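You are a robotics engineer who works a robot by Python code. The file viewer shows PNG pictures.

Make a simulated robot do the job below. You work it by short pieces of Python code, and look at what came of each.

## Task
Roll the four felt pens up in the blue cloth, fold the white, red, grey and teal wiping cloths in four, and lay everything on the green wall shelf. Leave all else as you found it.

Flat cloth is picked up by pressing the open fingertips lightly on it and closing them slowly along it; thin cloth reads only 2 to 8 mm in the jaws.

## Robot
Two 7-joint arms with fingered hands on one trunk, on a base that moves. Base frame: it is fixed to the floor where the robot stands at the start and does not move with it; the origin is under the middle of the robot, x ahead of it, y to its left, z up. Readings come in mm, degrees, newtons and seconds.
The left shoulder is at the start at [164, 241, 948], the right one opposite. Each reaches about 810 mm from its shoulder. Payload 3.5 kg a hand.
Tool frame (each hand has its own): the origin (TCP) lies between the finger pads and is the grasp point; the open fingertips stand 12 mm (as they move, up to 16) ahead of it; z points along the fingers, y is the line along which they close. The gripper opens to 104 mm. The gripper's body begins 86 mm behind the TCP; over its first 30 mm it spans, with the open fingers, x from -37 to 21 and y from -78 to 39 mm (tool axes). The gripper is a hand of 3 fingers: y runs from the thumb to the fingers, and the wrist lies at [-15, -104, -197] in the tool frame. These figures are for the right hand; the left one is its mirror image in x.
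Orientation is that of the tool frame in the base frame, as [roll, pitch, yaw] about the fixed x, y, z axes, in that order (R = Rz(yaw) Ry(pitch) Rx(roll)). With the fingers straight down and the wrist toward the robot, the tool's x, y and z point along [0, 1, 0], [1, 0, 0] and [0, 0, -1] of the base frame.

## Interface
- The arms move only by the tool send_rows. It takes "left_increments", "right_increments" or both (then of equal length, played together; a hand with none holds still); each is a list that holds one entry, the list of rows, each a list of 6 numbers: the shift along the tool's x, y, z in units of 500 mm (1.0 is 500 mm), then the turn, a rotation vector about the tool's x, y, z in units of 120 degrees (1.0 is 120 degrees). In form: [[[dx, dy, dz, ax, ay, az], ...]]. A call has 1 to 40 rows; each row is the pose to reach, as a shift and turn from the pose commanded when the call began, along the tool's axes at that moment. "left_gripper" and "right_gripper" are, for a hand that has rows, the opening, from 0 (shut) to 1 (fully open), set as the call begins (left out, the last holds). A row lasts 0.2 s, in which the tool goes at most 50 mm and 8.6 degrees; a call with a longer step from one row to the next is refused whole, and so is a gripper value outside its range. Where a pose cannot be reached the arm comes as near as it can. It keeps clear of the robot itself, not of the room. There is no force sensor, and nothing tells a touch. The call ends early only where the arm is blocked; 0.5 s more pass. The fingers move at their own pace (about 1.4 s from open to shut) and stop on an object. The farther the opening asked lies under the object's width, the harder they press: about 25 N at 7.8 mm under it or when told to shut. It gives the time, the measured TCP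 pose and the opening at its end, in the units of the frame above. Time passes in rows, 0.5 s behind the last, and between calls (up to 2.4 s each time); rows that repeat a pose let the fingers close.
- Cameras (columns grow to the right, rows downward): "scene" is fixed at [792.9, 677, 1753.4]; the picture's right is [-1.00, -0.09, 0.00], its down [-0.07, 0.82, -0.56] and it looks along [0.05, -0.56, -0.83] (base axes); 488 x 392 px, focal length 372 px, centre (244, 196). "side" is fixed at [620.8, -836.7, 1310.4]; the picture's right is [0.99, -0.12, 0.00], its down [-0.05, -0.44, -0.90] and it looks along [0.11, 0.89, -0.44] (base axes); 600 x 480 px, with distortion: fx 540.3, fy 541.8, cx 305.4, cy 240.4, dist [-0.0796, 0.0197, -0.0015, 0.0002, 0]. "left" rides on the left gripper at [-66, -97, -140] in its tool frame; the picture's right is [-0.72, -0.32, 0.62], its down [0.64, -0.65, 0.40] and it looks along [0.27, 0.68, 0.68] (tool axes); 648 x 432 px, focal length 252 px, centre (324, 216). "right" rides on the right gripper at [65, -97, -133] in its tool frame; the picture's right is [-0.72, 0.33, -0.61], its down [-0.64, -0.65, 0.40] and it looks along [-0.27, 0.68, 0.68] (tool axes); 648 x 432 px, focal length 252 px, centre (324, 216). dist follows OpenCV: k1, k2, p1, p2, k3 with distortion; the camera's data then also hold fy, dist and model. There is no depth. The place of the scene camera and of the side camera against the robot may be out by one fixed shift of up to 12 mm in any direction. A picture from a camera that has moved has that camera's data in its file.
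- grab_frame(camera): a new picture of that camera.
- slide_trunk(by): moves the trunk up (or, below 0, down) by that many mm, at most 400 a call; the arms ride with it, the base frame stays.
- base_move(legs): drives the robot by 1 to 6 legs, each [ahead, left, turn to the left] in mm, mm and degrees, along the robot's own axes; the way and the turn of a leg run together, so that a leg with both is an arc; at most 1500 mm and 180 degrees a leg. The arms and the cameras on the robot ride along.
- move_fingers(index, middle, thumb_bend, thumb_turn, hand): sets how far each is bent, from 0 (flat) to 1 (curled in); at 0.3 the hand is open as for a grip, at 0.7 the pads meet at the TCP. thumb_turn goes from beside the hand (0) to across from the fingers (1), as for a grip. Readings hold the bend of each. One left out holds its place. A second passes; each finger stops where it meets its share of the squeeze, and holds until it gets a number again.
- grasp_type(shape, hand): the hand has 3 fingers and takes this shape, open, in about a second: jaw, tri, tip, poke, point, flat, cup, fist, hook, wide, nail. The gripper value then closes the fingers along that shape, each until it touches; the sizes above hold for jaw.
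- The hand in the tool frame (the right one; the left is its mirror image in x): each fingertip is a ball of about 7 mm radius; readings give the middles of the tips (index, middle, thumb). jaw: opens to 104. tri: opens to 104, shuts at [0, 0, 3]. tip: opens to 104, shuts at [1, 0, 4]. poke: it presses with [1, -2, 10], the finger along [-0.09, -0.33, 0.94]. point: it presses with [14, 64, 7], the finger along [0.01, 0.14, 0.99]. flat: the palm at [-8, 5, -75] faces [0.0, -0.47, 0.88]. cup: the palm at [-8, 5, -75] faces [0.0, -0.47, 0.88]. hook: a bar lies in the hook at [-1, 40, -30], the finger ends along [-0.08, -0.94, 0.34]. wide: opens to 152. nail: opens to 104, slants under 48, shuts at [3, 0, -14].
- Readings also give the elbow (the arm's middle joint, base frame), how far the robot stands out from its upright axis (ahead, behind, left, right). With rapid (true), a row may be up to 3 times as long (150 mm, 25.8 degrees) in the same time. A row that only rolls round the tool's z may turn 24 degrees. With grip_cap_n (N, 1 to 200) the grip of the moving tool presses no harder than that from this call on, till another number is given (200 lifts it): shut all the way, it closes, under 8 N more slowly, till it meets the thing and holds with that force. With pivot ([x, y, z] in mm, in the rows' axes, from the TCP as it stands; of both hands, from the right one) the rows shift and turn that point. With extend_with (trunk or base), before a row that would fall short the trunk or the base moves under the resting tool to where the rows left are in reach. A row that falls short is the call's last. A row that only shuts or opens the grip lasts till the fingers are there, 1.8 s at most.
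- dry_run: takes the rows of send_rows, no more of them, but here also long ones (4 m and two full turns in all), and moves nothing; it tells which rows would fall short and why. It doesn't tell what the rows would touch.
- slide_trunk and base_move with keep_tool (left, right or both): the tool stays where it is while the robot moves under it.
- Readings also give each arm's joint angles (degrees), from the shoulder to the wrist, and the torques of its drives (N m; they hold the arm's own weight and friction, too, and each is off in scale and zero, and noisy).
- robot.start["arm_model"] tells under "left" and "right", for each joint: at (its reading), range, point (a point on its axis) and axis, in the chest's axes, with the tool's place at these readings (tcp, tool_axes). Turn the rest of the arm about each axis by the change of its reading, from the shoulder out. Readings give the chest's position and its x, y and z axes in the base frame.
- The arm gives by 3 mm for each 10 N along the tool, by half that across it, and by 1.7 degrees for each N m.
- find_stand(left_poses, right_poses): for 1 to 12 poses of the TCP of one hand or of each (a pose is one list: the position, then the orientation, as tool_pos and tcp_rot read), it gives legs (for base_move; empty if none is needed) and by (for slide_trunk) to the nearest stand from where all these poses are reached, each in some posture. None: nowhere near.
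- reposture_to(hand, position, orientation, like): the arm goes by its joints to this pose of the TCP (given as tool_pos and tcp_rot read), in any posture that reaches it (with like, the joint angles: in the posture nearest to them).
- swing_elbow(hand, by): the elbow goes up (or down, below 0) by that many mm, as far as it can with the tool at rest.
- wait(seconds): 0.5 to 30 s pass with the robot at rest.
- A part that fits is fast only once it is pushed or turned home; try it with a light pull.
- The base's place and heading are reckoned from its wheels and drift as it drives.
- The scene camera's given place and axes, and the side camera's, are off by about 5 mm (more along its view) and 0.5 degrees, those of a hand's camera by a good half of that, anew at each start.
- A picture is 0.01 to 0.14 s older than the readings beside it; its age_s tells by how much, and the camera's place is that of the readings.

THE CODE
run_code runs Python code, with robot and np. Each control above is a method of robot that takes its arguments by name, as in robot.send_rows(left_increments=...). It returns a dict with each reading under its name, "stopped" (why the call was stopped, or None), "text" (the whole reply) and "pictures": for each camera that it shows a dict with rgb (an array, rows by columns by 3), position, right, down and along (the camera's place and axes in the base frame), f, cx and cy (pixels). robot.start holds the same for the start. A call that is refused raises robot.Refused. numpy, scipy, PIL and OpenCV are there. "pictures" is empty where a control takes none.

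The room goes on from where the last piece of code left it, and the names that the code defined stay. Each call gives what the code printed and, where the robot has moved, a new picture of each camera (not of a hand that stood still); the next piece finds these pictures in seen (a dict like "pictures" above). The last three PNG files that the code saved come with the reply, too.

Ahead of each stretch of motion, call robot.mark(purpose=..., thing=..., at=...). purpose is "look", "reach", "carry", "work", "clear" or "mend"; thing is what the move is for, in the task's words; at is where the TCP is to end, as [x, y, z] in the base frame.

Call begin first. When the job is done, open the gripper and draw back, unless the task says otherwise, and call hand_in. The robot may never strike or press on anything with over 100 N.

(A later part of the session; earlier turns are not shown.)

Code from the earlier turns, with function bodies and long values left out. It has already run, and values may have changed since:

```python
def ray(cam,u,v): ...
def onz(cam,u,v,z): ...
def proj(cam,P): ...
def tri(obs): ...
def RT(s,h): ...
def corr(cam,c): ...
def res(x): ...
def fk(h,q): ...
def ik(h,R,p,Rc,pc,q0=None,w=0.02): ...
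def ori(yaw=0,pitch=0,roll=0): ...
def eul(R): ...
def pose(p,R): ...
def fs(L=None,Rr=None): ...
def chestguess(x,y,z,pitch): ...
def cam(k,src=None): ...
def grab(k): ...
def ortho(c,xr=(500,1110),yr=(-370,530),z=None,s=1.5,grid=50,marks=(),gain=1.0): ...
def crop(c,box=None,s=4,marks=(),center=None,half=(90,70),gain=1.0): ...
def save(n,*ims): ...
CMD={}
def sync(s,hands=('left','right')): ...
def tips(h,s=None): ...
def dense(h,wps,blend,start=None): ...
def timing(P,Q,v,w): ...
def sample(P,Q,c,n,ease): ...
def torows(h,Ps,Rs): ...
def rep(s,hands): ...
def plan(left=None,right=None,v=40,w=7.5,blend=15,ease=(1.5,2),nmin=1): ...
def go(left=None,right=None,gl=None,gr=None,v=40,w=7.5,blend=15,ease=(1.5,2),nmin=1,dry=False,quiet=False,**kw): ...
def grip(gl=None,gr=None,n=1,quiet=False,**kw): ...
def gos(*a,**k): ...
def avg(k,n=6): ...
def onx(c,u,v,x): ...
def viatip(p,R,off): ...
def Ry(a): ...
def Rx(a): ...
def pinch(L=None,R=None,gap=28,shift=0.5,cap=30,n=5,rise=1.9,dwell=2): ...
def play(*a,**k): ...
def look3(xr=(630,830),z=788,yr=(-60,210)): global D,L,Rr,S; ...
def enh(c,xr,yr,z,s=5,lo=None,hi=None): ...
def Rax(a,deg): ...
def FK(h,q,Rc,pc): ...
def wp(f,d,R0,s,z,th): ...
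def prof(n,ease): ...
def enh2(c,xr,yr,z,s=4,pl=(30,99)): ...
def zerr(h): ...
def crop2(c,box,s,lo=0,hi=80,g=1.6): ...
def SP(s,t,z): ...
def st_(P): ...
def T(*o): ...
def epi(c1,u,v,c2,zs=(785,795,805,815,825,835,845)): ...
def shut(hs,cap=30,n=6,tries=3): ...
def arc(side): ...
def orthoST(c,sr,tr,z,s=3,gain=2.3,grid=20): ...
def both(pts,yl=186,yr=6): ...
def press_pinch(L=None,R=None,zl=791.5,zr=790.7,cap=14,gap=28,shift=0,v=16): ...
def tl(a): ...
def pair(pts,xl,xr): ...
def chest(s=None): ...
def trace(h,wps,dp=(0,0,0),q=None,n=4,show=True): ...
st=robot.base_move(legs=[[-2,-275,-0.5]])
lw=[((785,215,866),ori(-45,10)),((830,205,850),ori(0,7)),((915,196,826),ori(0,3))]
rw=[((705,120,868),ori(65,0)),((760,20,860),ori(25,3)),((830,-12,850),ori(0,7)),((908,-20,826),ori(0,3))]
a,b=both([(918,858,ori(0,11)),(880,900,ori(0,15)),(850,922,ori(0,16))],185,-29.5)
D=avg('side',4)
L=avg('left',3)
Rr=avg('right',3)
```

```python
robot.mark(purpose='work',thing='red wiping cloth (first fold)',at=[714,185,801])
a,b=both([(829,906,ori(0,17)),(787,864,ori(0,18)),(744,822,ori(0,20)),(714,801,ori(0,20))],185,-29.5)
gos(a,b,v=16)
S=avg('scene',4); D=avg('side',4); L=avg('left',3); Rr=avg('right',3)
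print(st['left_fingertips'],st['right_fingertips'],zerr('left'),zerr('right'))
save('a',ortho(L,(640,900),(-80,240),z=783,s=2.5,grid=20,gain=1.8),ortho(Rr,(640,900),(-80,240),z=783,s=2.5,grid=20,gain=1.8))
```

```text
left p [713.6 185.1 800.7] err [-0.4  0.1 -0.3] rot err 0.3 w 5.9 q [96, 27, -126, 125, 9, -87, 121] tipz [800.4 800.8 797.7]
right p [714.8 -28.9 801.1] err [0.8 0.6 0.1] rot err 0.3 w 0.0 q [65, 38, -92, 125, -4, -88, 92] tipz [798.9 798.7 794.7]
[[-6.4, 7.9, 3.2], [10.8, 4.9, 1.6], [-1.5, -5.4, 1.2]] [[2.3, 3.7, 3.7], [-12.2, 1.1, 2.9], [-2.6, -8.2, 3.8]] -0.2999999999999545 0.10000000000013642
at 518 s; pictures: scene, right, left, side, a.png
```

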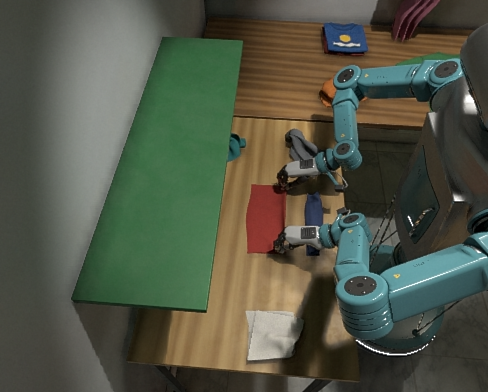

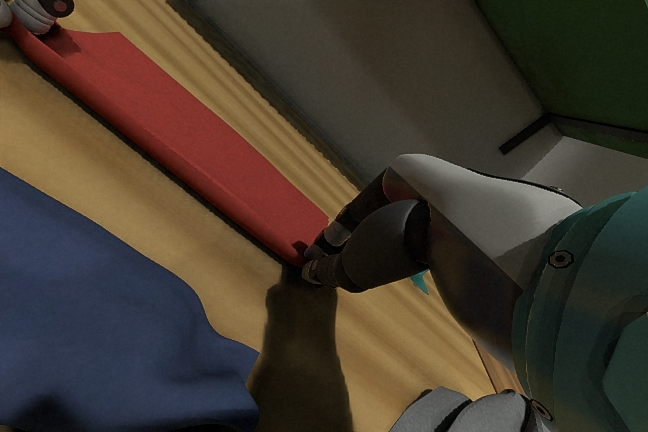

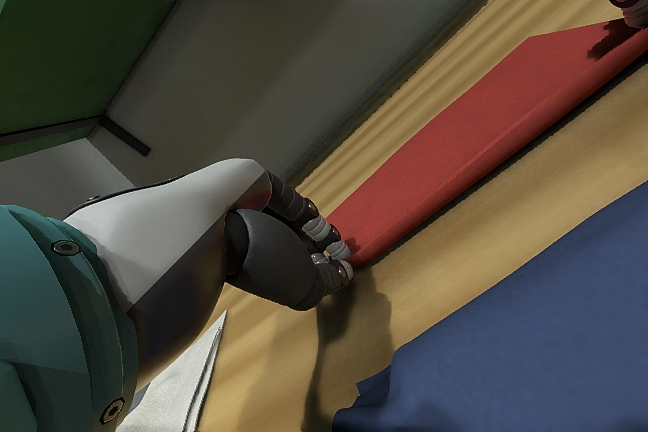

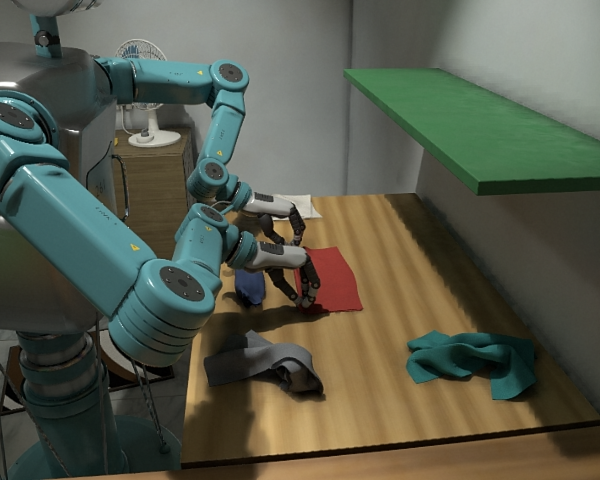

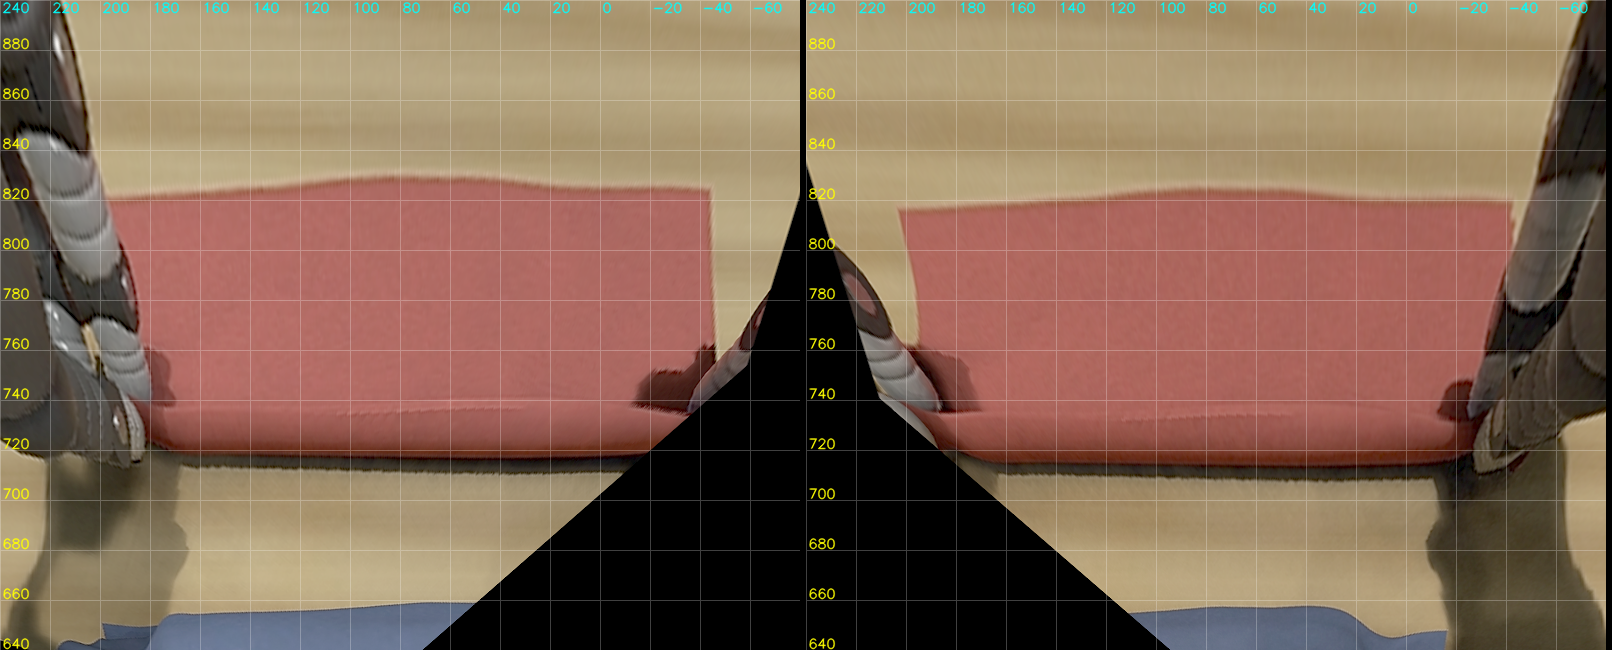

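```python
robot.mark(purpose='clear',thing='red wiping cloth',at=[716,185,840])
grip(gl=28,gr=28,n=4,quiet=True)
l0=(CMD['left'][1],CMD['left'][0]);r0=(CMD['right'][1],CMD['right'][0])
lw=[((712,187,830),ori(0,18)),((740,185,850),ori(-25,8)),((785,135,850),ori(-70,2)),((798,95,835),ori(-90,.7))]
rw=[((712,-32,830),ori(0,18)),((712,-30,850),ori(25,8)),((712,15,850),ori(70,2)),((715,60,835),ori(90,.7))]
trace('left',[l0]+lw);trace('right',[r0]+rw)
print(go(lw,rw,dry=True))
```

```text
left [712. 187. 830.] q [ 20.  13. -37. 129. -17. -84.  37.] err 0.0 margin 15 elbow [384. 373. 841.] wrist [552. 202. 985.]
left [740. 185. 850.] q [ 68.  44. -72. 121.  33. -66.  52.] err 0.0 margin 23 elbow [ 516.  510. 1011.] wrist [ 628.  254. 1031.]
left [785. 135. 850.] q [ 75.  29. -68.  86.  80. -60. -22.] err 0.0 margin 52 elbow [ 566.  444. 1021.] wrist [ 761.  245. 1043.]
left [798.  95. 835.] q [ 79.  15. -69.  63.  93. -68. -52.] err 0.0 margin 38 elbow [ 593.  374. 1028.] wrist [ 813.  202. 1031.]
right [712. -32. 830.] q [ 20.  14. -35. 129. -17. -84.  36.] err 0.0 margin 15 elbow [ 382. -216.  841.] wrist [552. -47. 985.]
right [712. -30. 850.] q [ 67.  47. -73. 127.  30. -69.  56.] err 0.0 margin 17 elbow [ 506. -362. 1011.] wrist [ 600.  -99. 1031.]
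right [712.  15. 850.] q [ 72.  39. -70. 108.  74. -59.  -8.] err 0.0 margin 36 elbow [ 539. -330. 1018.] wrist [ 688.  -95. 1043.]
right [715.  60. 835.] q [ 74.  28. -72.  93.  87. -63. -34.] err 0.0 margin 51 elbow [ 569. -275. 1014.] wrist [ 730.  -47. 1031.]
dry 15 ok
True
at 519 s; pictures: scene, right, left, side
```

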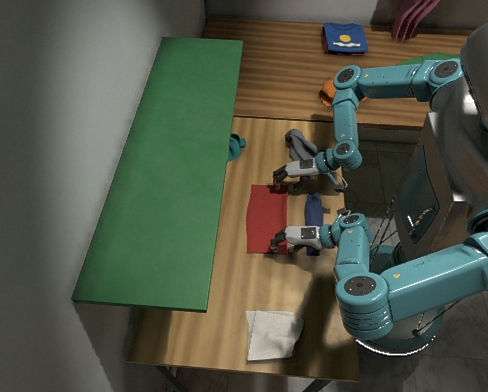

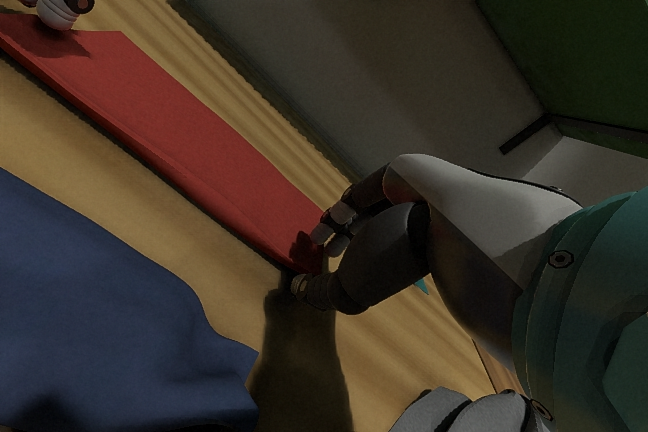

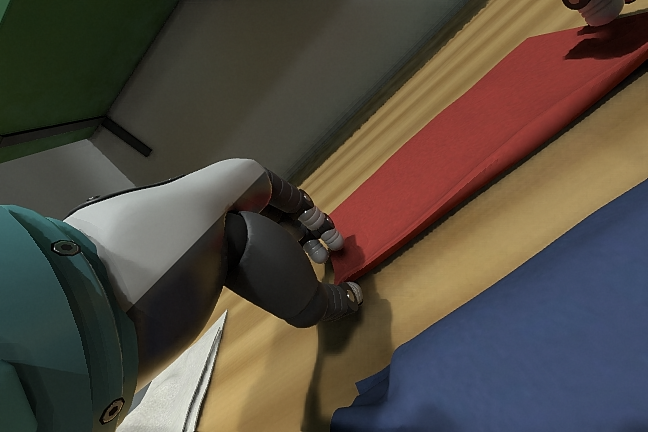

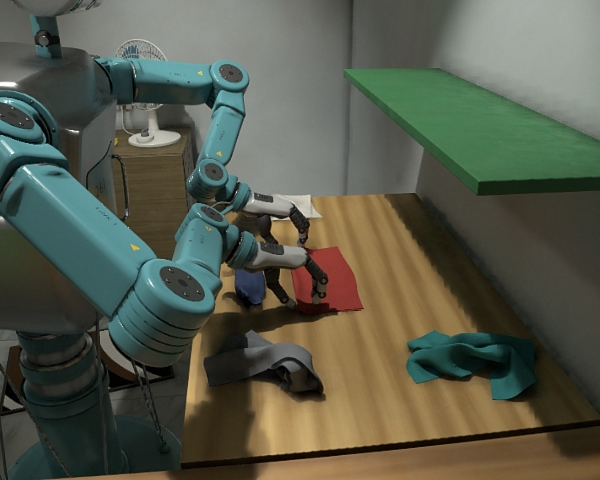

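```python
robot.mark(purpose='reach',thing='red wiping cloth (second fold)',at=[794,82,826])
lw=[((712,187,830),ori(0,18)),((738,185,848),ori(-25,8)),((778,135,845),ori(-70,2)),((794,84,826),ori(-90,.7))]
rw=[((712,-32,830),ori(0,18)),((710,-30,848),ori(25,8)),((708,15,845),ori(70,2)),((712,74,826),ori(90,.7))]
gos(lw,rw,v=35,blend=20)
print(st['left_elbow'],st['right_elbow'])
S=avg('scene',4); D=avg('side',4); L=avg('left',3); Rr=avg('right',3)
save('a',ortho(L,(640,900),(-80,240),z=783,s=2.5,grid=20,gain=1.8),ortho(Rr,(640,900),(-80,240),z=783,s=2.5,grid=20,gain=1.8))
save('b',crop(D,center=(760,80,800),half=(70,55),s=6,gain=1.4),ortho(S,(640,900),(-80,240),z=783,s=2.5,grid=20,gain=1.5))
```

```text
left p [793.   84.3 825.7] err [-1.   0.3 -0.3] rot err 0.3 w 27.2 q [75, 13, -63, 63, 87, -70, -51] tipz [822.3 821.9 822.2]
right p [712.2  75.1 826.1] err [0.2 1.1 0.1] rot err 0.4 w 29.4 q [90, 27, -96, 91, 100, -46, -34] tipz [824.1 822.4 823.3]
[587.0, 363.0, 1011.0] [591.0, -271.0, 1075.0]
at 524 s; pictures: scene, right, left, side, a.png, b.png
```

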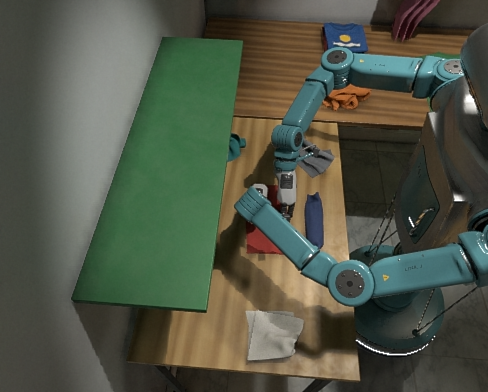

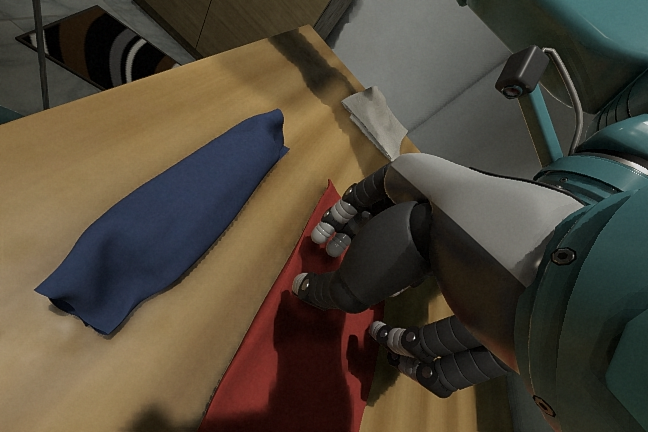

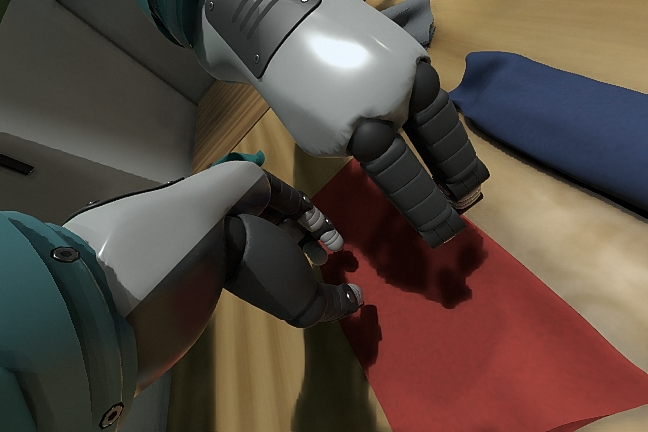

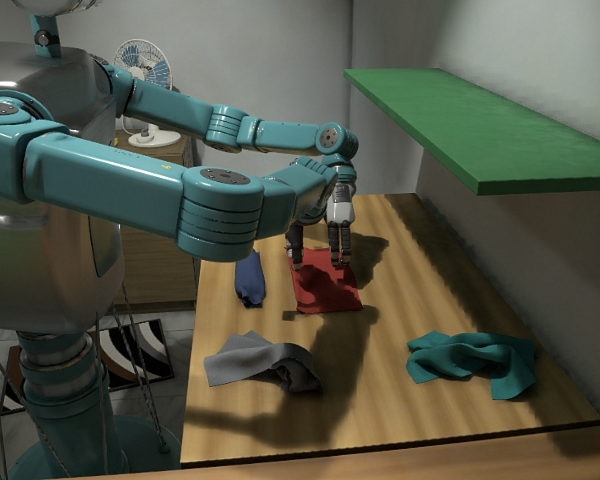

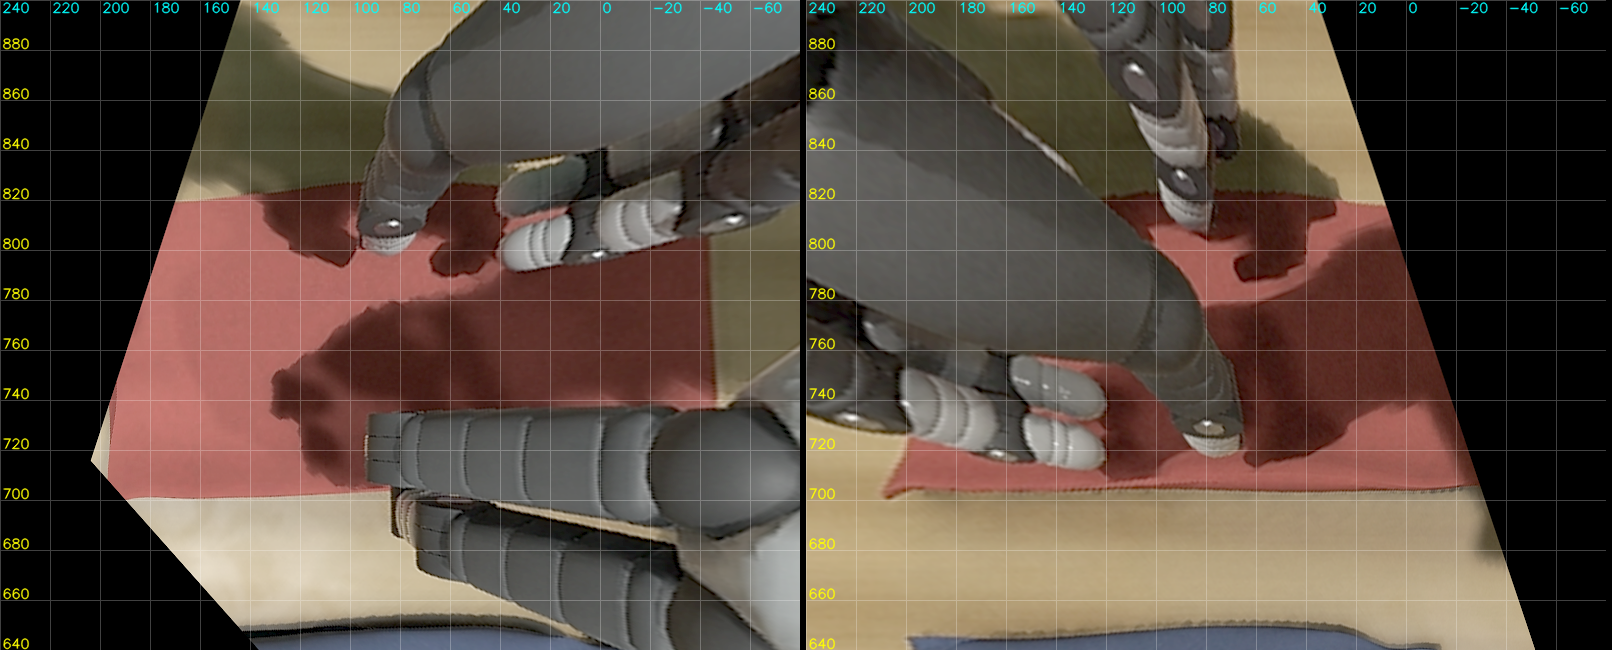

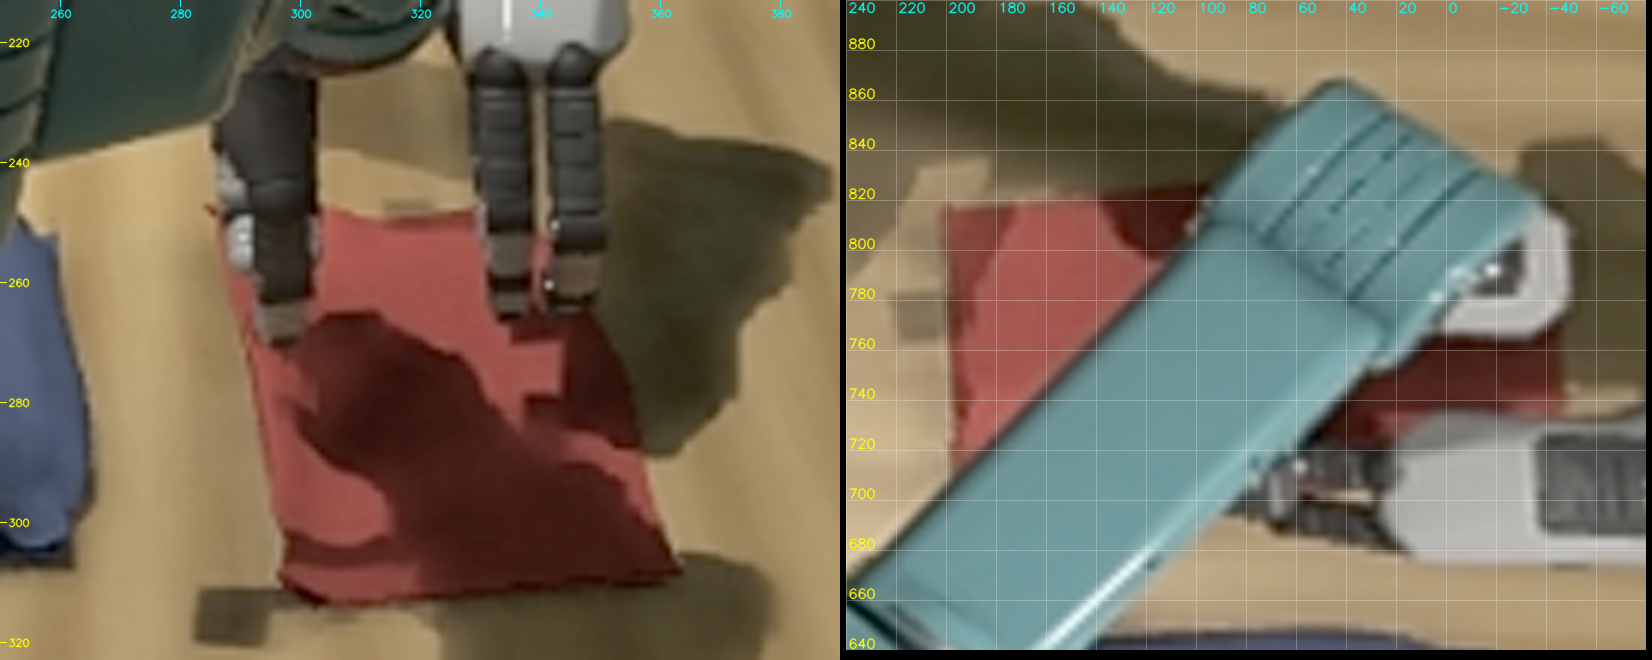

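```python
robot.mark(purpose='reach',thing='red wiping cloth (second fold)',at=[798,78,792])
ok=go([((798,78.5,792),ori(-90,.7))],[((721,77.5,792),ori(90,.7))],dry=True)
if ok:
    press_pinch(((798,78.5),ori(-90,.7)),((721,77.5),ori(90,.7)),zl=792.0,zr=791.3)
    robot.mark(purpose='work',thing='red wiping cloth (second fold)',at=[795,78,820])
    go([((795,78.5,820),ori(-90,.7))],[((718,77.5,820),ori(90,.7))],v=8)
    S=avg('scene',4); D=avg('side',4); L=avg('left',3); Rr=avg('right',3)
    print(st['left_fingertips'],st['right_fingertips'])
    save('a',crop(L,(270,150,570,400),s=2.6,gain=1.5),crop(Rr,(180,170,480,420),s=2.6,gain=1.5))
    save('b',crop(D,center=(760,80,800),half=(70,55),s=6,gain=1.4))
```

```text
dry 1 ok
above [np.float64(-0.6), np.float64(-0.0)] [27.2, 29.4]
press [np.float64(2.3), np.float64(2.2)]
left w 0.0 tips [[-3.3, 4.3, 4.5], [9.8, 3.1, 3.6], [1.2, -7.9, 3.2]] err [-1.3 -0.2  0.8]
right w 0.0 tips [[5.5, 1.1, 3.8], [-11.2, 3.3, 3.8], [-3.1, -7.5, 3.3]] err [-0.1  1.1  2.2]
left p [794.8  78.3 819.3] err [-0.2 -0.2 -0.7] rot err 0.3 w 0.0 q [75, 12, -65, 61, 88, -68, -52] tipz [814.9 815.7 816. ]
right p [718.9  77.9 820. ] err [0.9 0.4 0. ] rot err 0.1 w 0.0 q [89, 25, -94, 89, 100, -47, -35] tipz [816.2 816.2 816.6]
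[[-3.3, 4.3, 4.5], [9.8, 3.1, 3.6], [1.2, -7.9, 3.2]] [[5.5, 1.1, 3.8], [-11.2, 3.3, 3.8], [-3.1, -7.5, 3.3]]
at 530 s; pictures: scene, right, left, side, a.png, b.png
```

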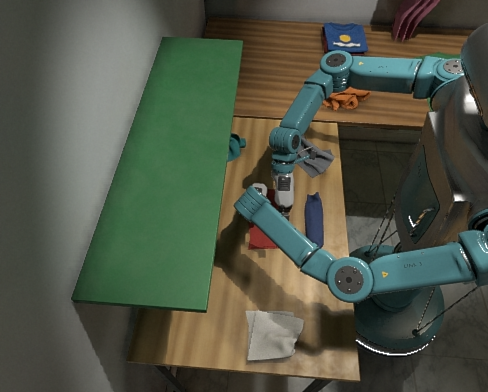

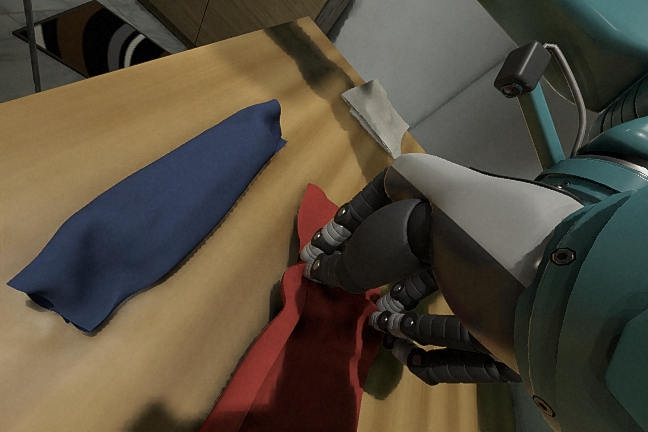

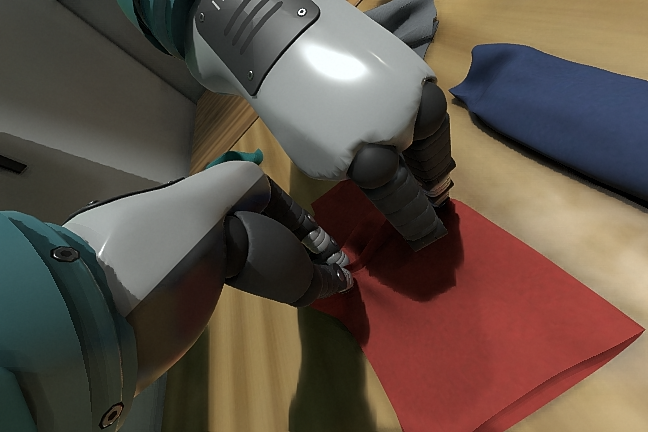

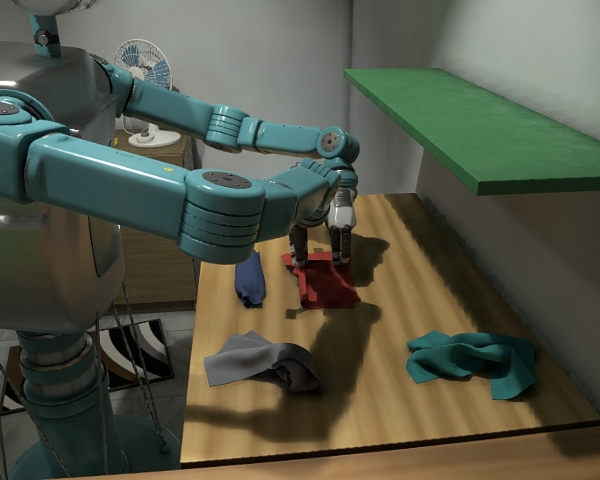

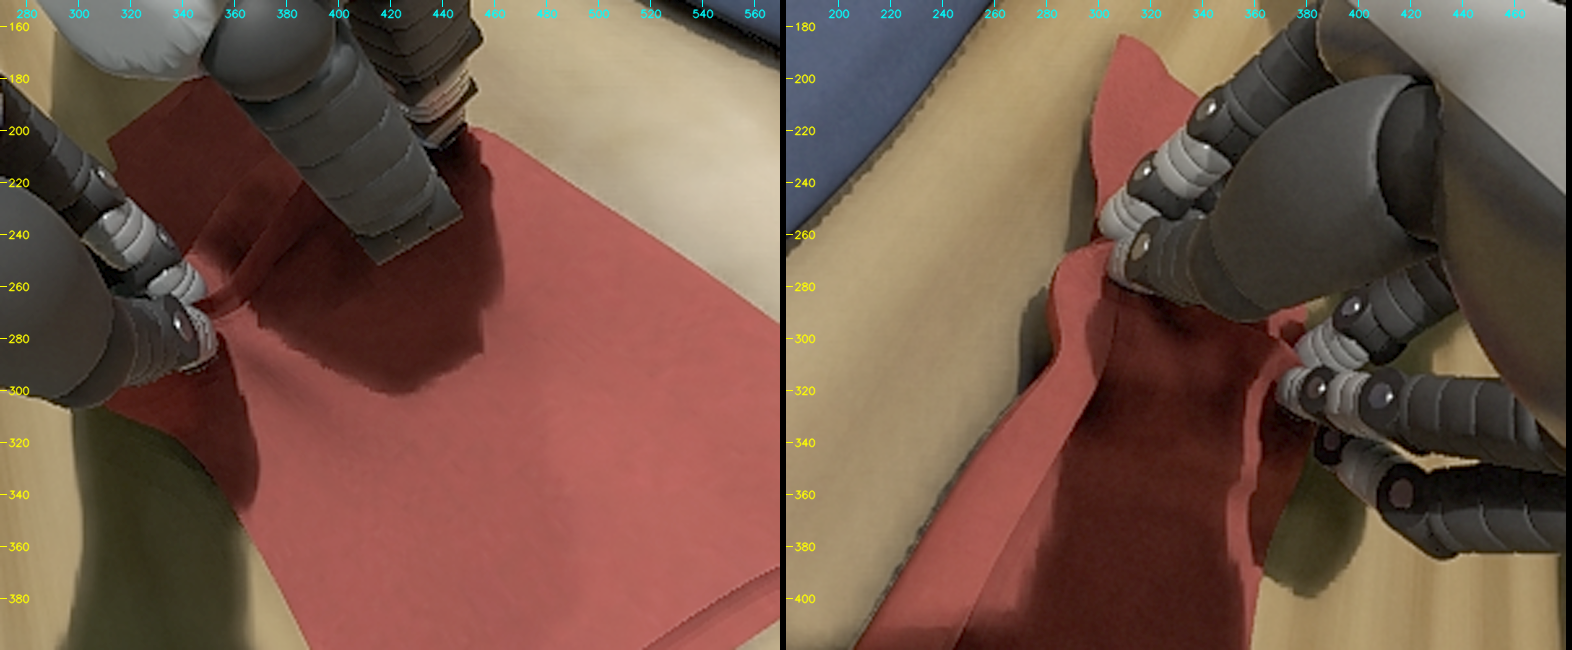

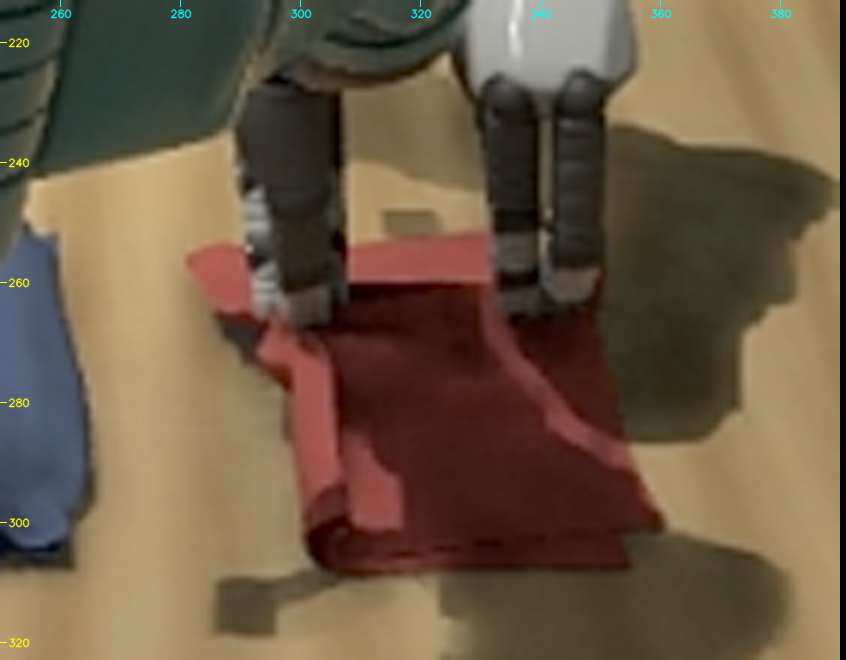

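```python
L=avg('left',6); Rr=avg('right',6); D=avg('side',8)
save('a',crop2(L,(280,250,460,432),5,0,200,1.6),crop2(Rr,(300,270,440,432),5,0,200,1.6))
save('b',crop2(D,(280,240,375,320),10,0,220,1.6))
save('c',ortho(L,(640,900),(-80,240),z=783,s=2.5,grid=20,gain=1.8),ortho(S,(640,900),(-80,240),z=783,s=2.5,grid=20,gain=1.8))
```

```text
at 530 s; pictures: a.png, b.png, c.png
```

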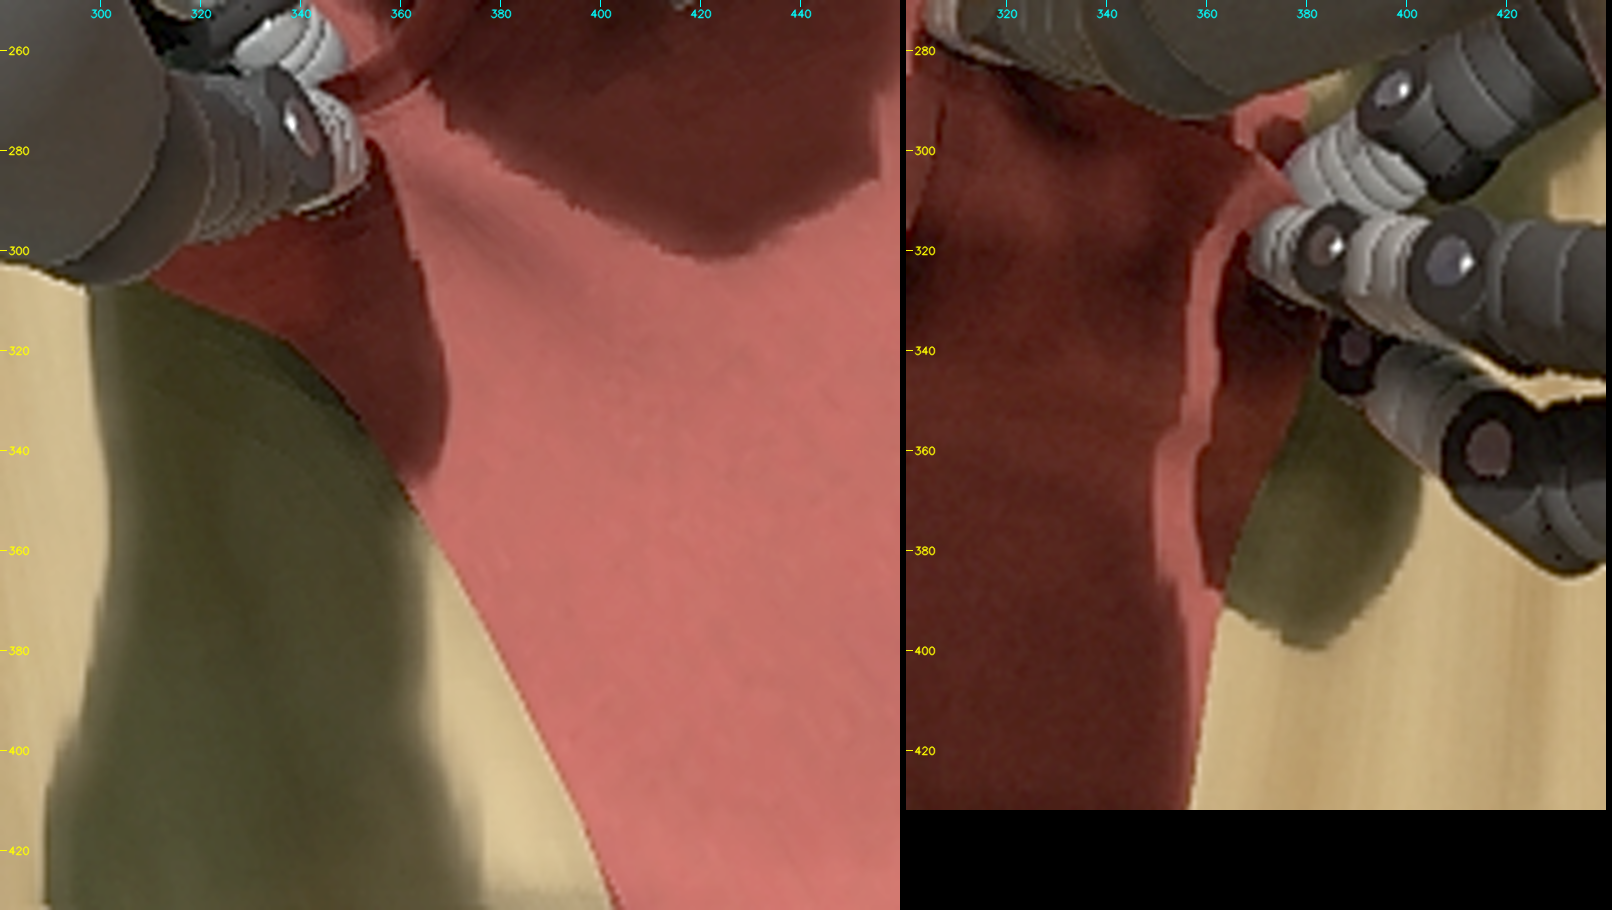

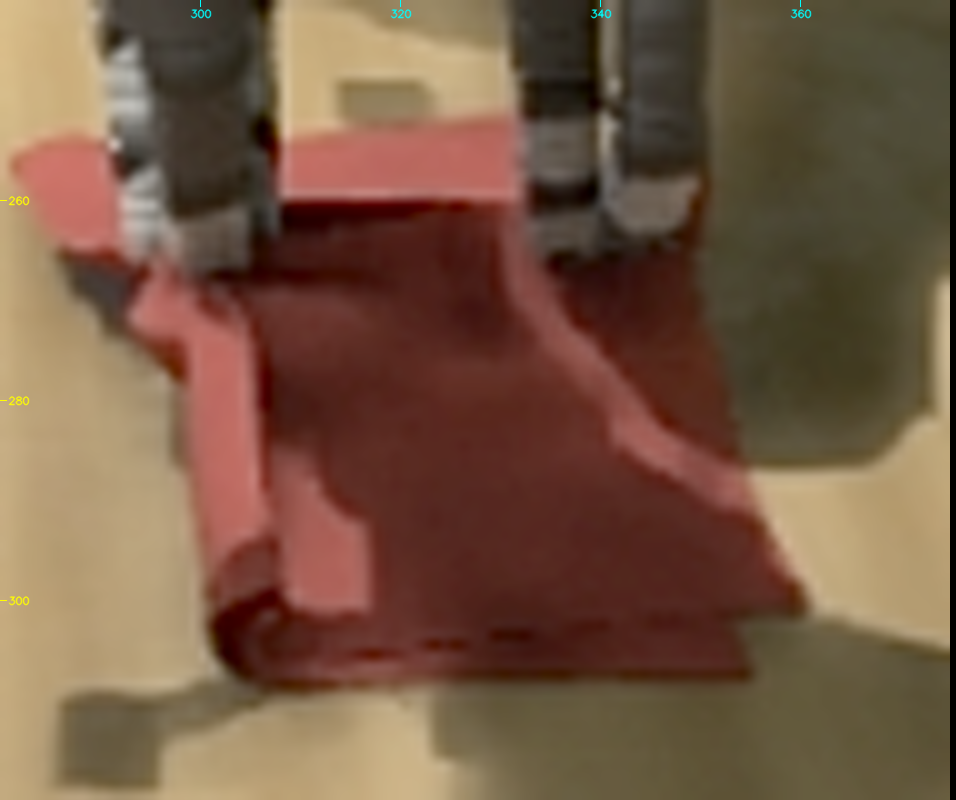

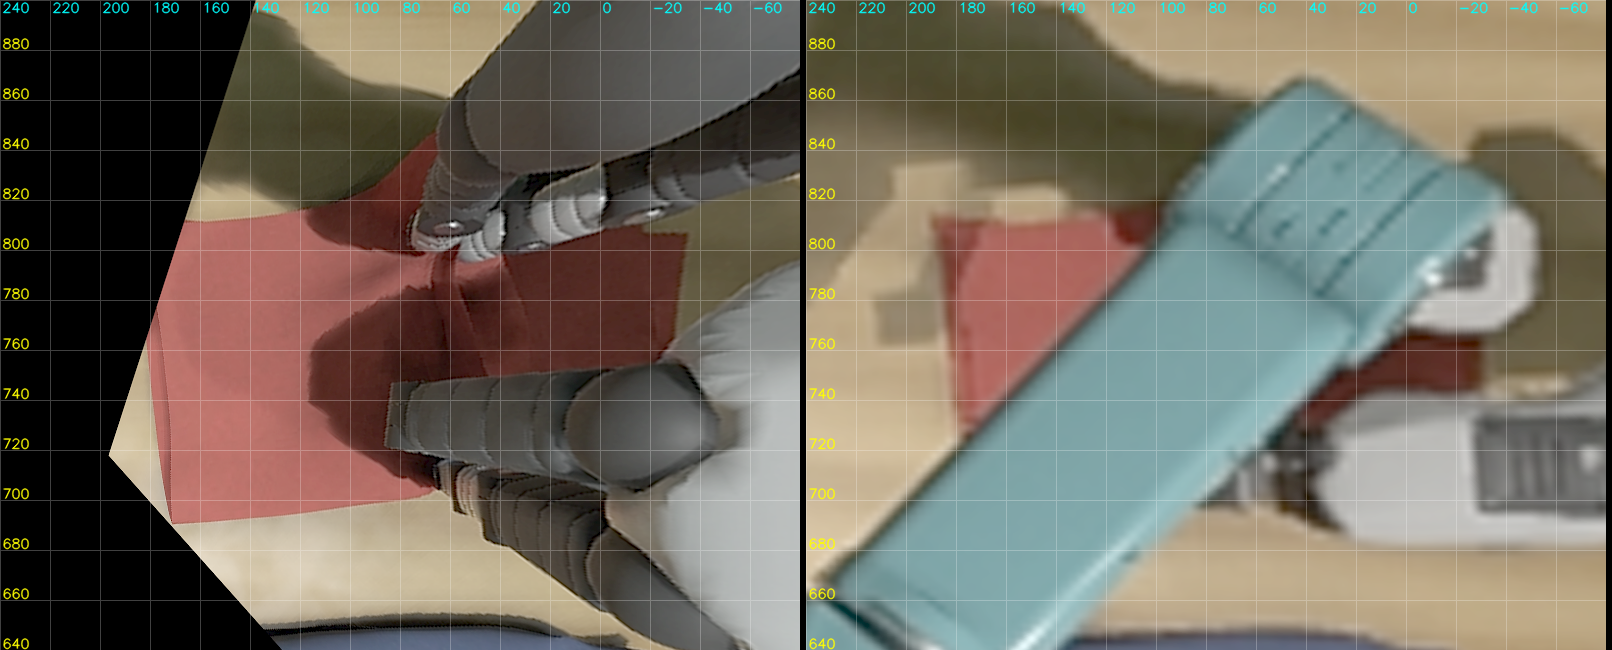

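```python
go([((786,78.5,866),ori(-90,.7))],[((708,77.5,866),ori(90,.7))],v=12)
L=avg('left',4); Rr=avg('right',4); D=avg('side',8);S=avg('scene',4)
print(st['left_fingertips'],st['right_fingertips'])
save('b',crop2(D,(270,215,375,320),8,0,220,1.6))
save('a',crop(L,(270,150,570,432),s=2.6,gain=1.5),crop(Rr,(180,150,480,432),s=2.6,gain=1.5))
```

```text
left p [786.   78.8 865.5] err [ 0.   0.3 -0.5] rot err 0.3 w 0.0 q [78, 14, -63, 69, 88, -72, -45] tipz [861.6 861.9 862.2]
right p [708.8  78.  865.8] err [ 0.8  0.5 -0.2] rot err 0.1 w 0.0 q [94, 28, -94, 94, 101, -50, -30] tipz [862.  862.  862.4]
[[-3.3, 5.2, 4.0], [9.8, 3.1, 3.6], [1.2, -7.9, 3.2]] [[5.5, 1.1, 3.8], [-11.2, 3.3, 3.8], [-3.1, -7.5, 3.3]]
at 531 s; pictures: scene, right, left, side, b.png, a.png
```

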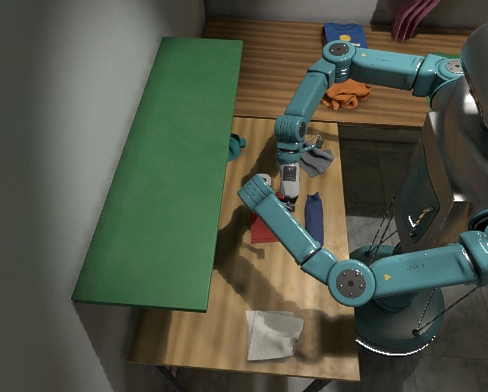

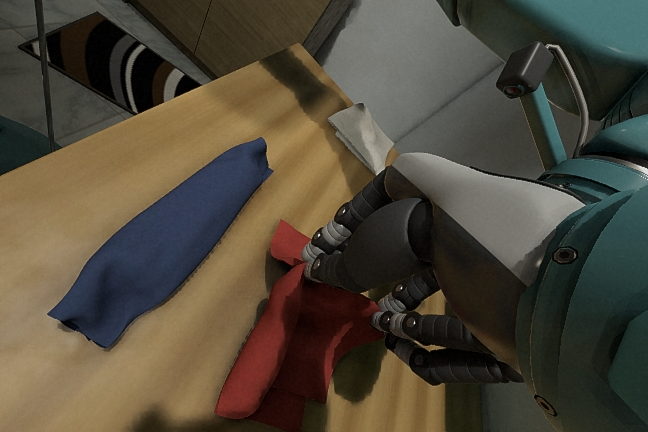

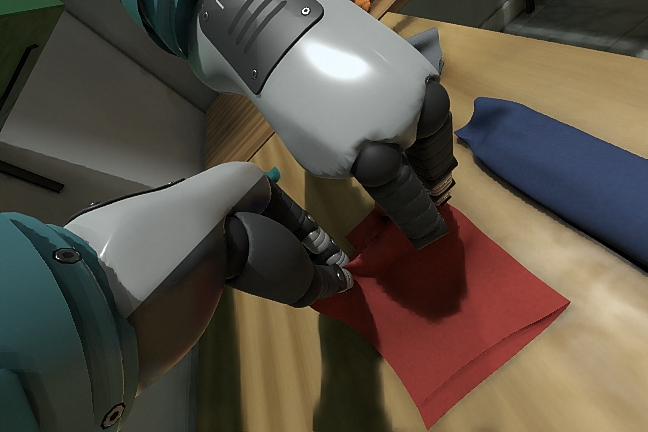

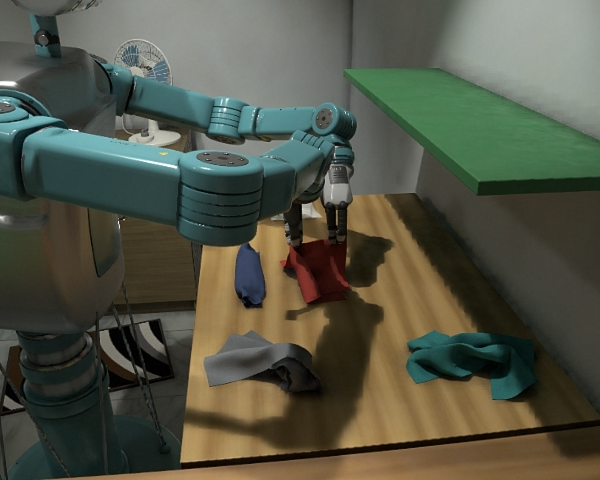

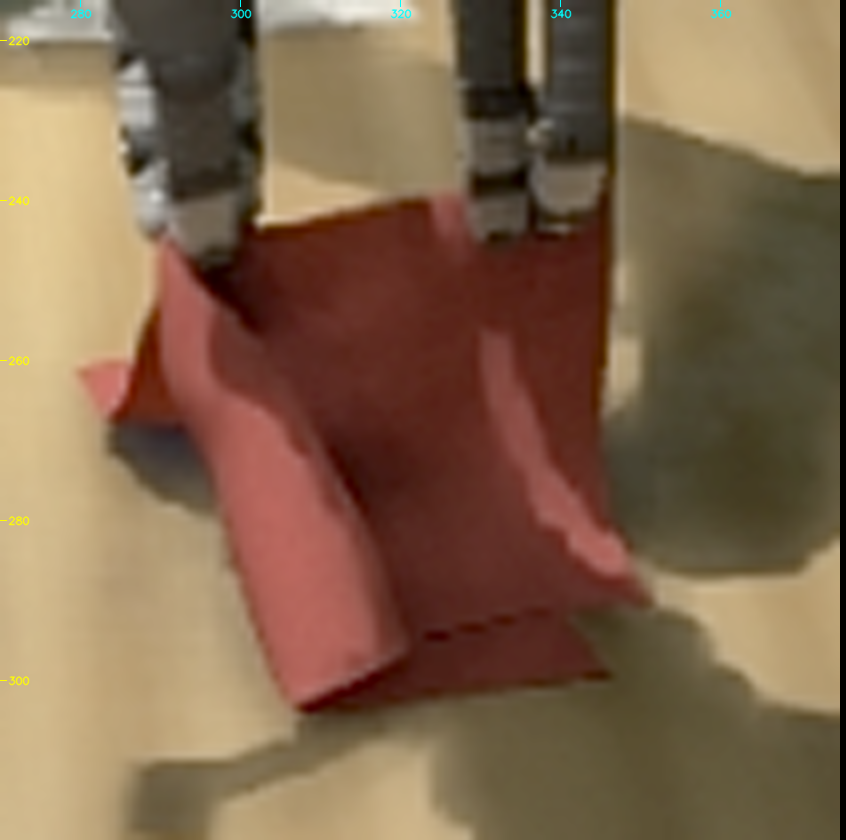

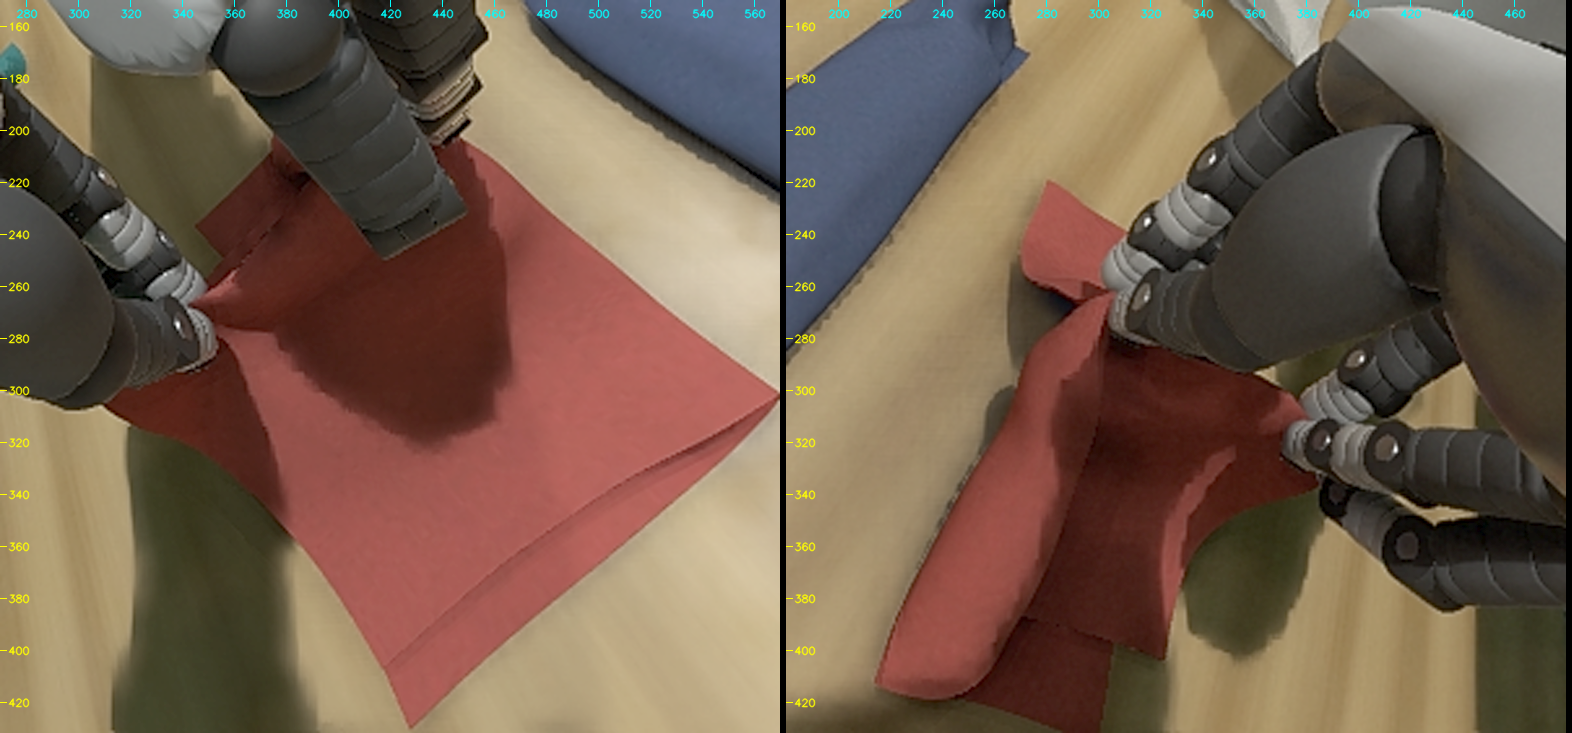

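```python
robot.mark(purpose='mend',thing='red wiping cloth',at=[795,78,797])
go([((792,78.5,830),ori(-90,.7)),((795,78.5,799),ori(-90,.7))],[((714,77.5,830),ori(90,.7)),((717,77.5,799),ori(90,.7))],v=12)
L=avg('left',4); Rr=avg('right',4); D=avg('side',8);S=avg('scene',4)
print(st['left_fingertips'],st['right_fingertips'])
save('b',crop2(D,(270,225,375,325),8,0,220,1.6),ortho(L,(640,900),(-80,240),z=783,s=2.5,grid=20,gain=1.8))
save('a',crop(L,(270,150,640,432),s=2.3,gain=1.5),crop(Rr,(180,150,480,432),s=2.3,gain=1.5))
```

```text
left p [794.6  78.6 798.9] err [-0.4  0.1 -0.1] rot err 0.2 w 0.0 q [73, 11, -64, 59, 86, -68, -54] tipz [795.  796.1 795.6]
right p [717.6  78.1 799.6] err [0.6 0.6 0.6] rot err 0.1 w 0.0 q [87, 25, -96, 87, 99, -45, -36] tipz [795.8 795.8 796.2]
[[-3.3, 5.2, 4.0], [10.0, 1.8, 2.8], [1.2, -7.9, 3.2]] [[5.5, 1.1, 3.8], [-11.2, 3.3, 3.8], [-3.1, -7.5, 3.3]]
at 533 s; pictures: scene, right, left, side, b.png, a.png
```

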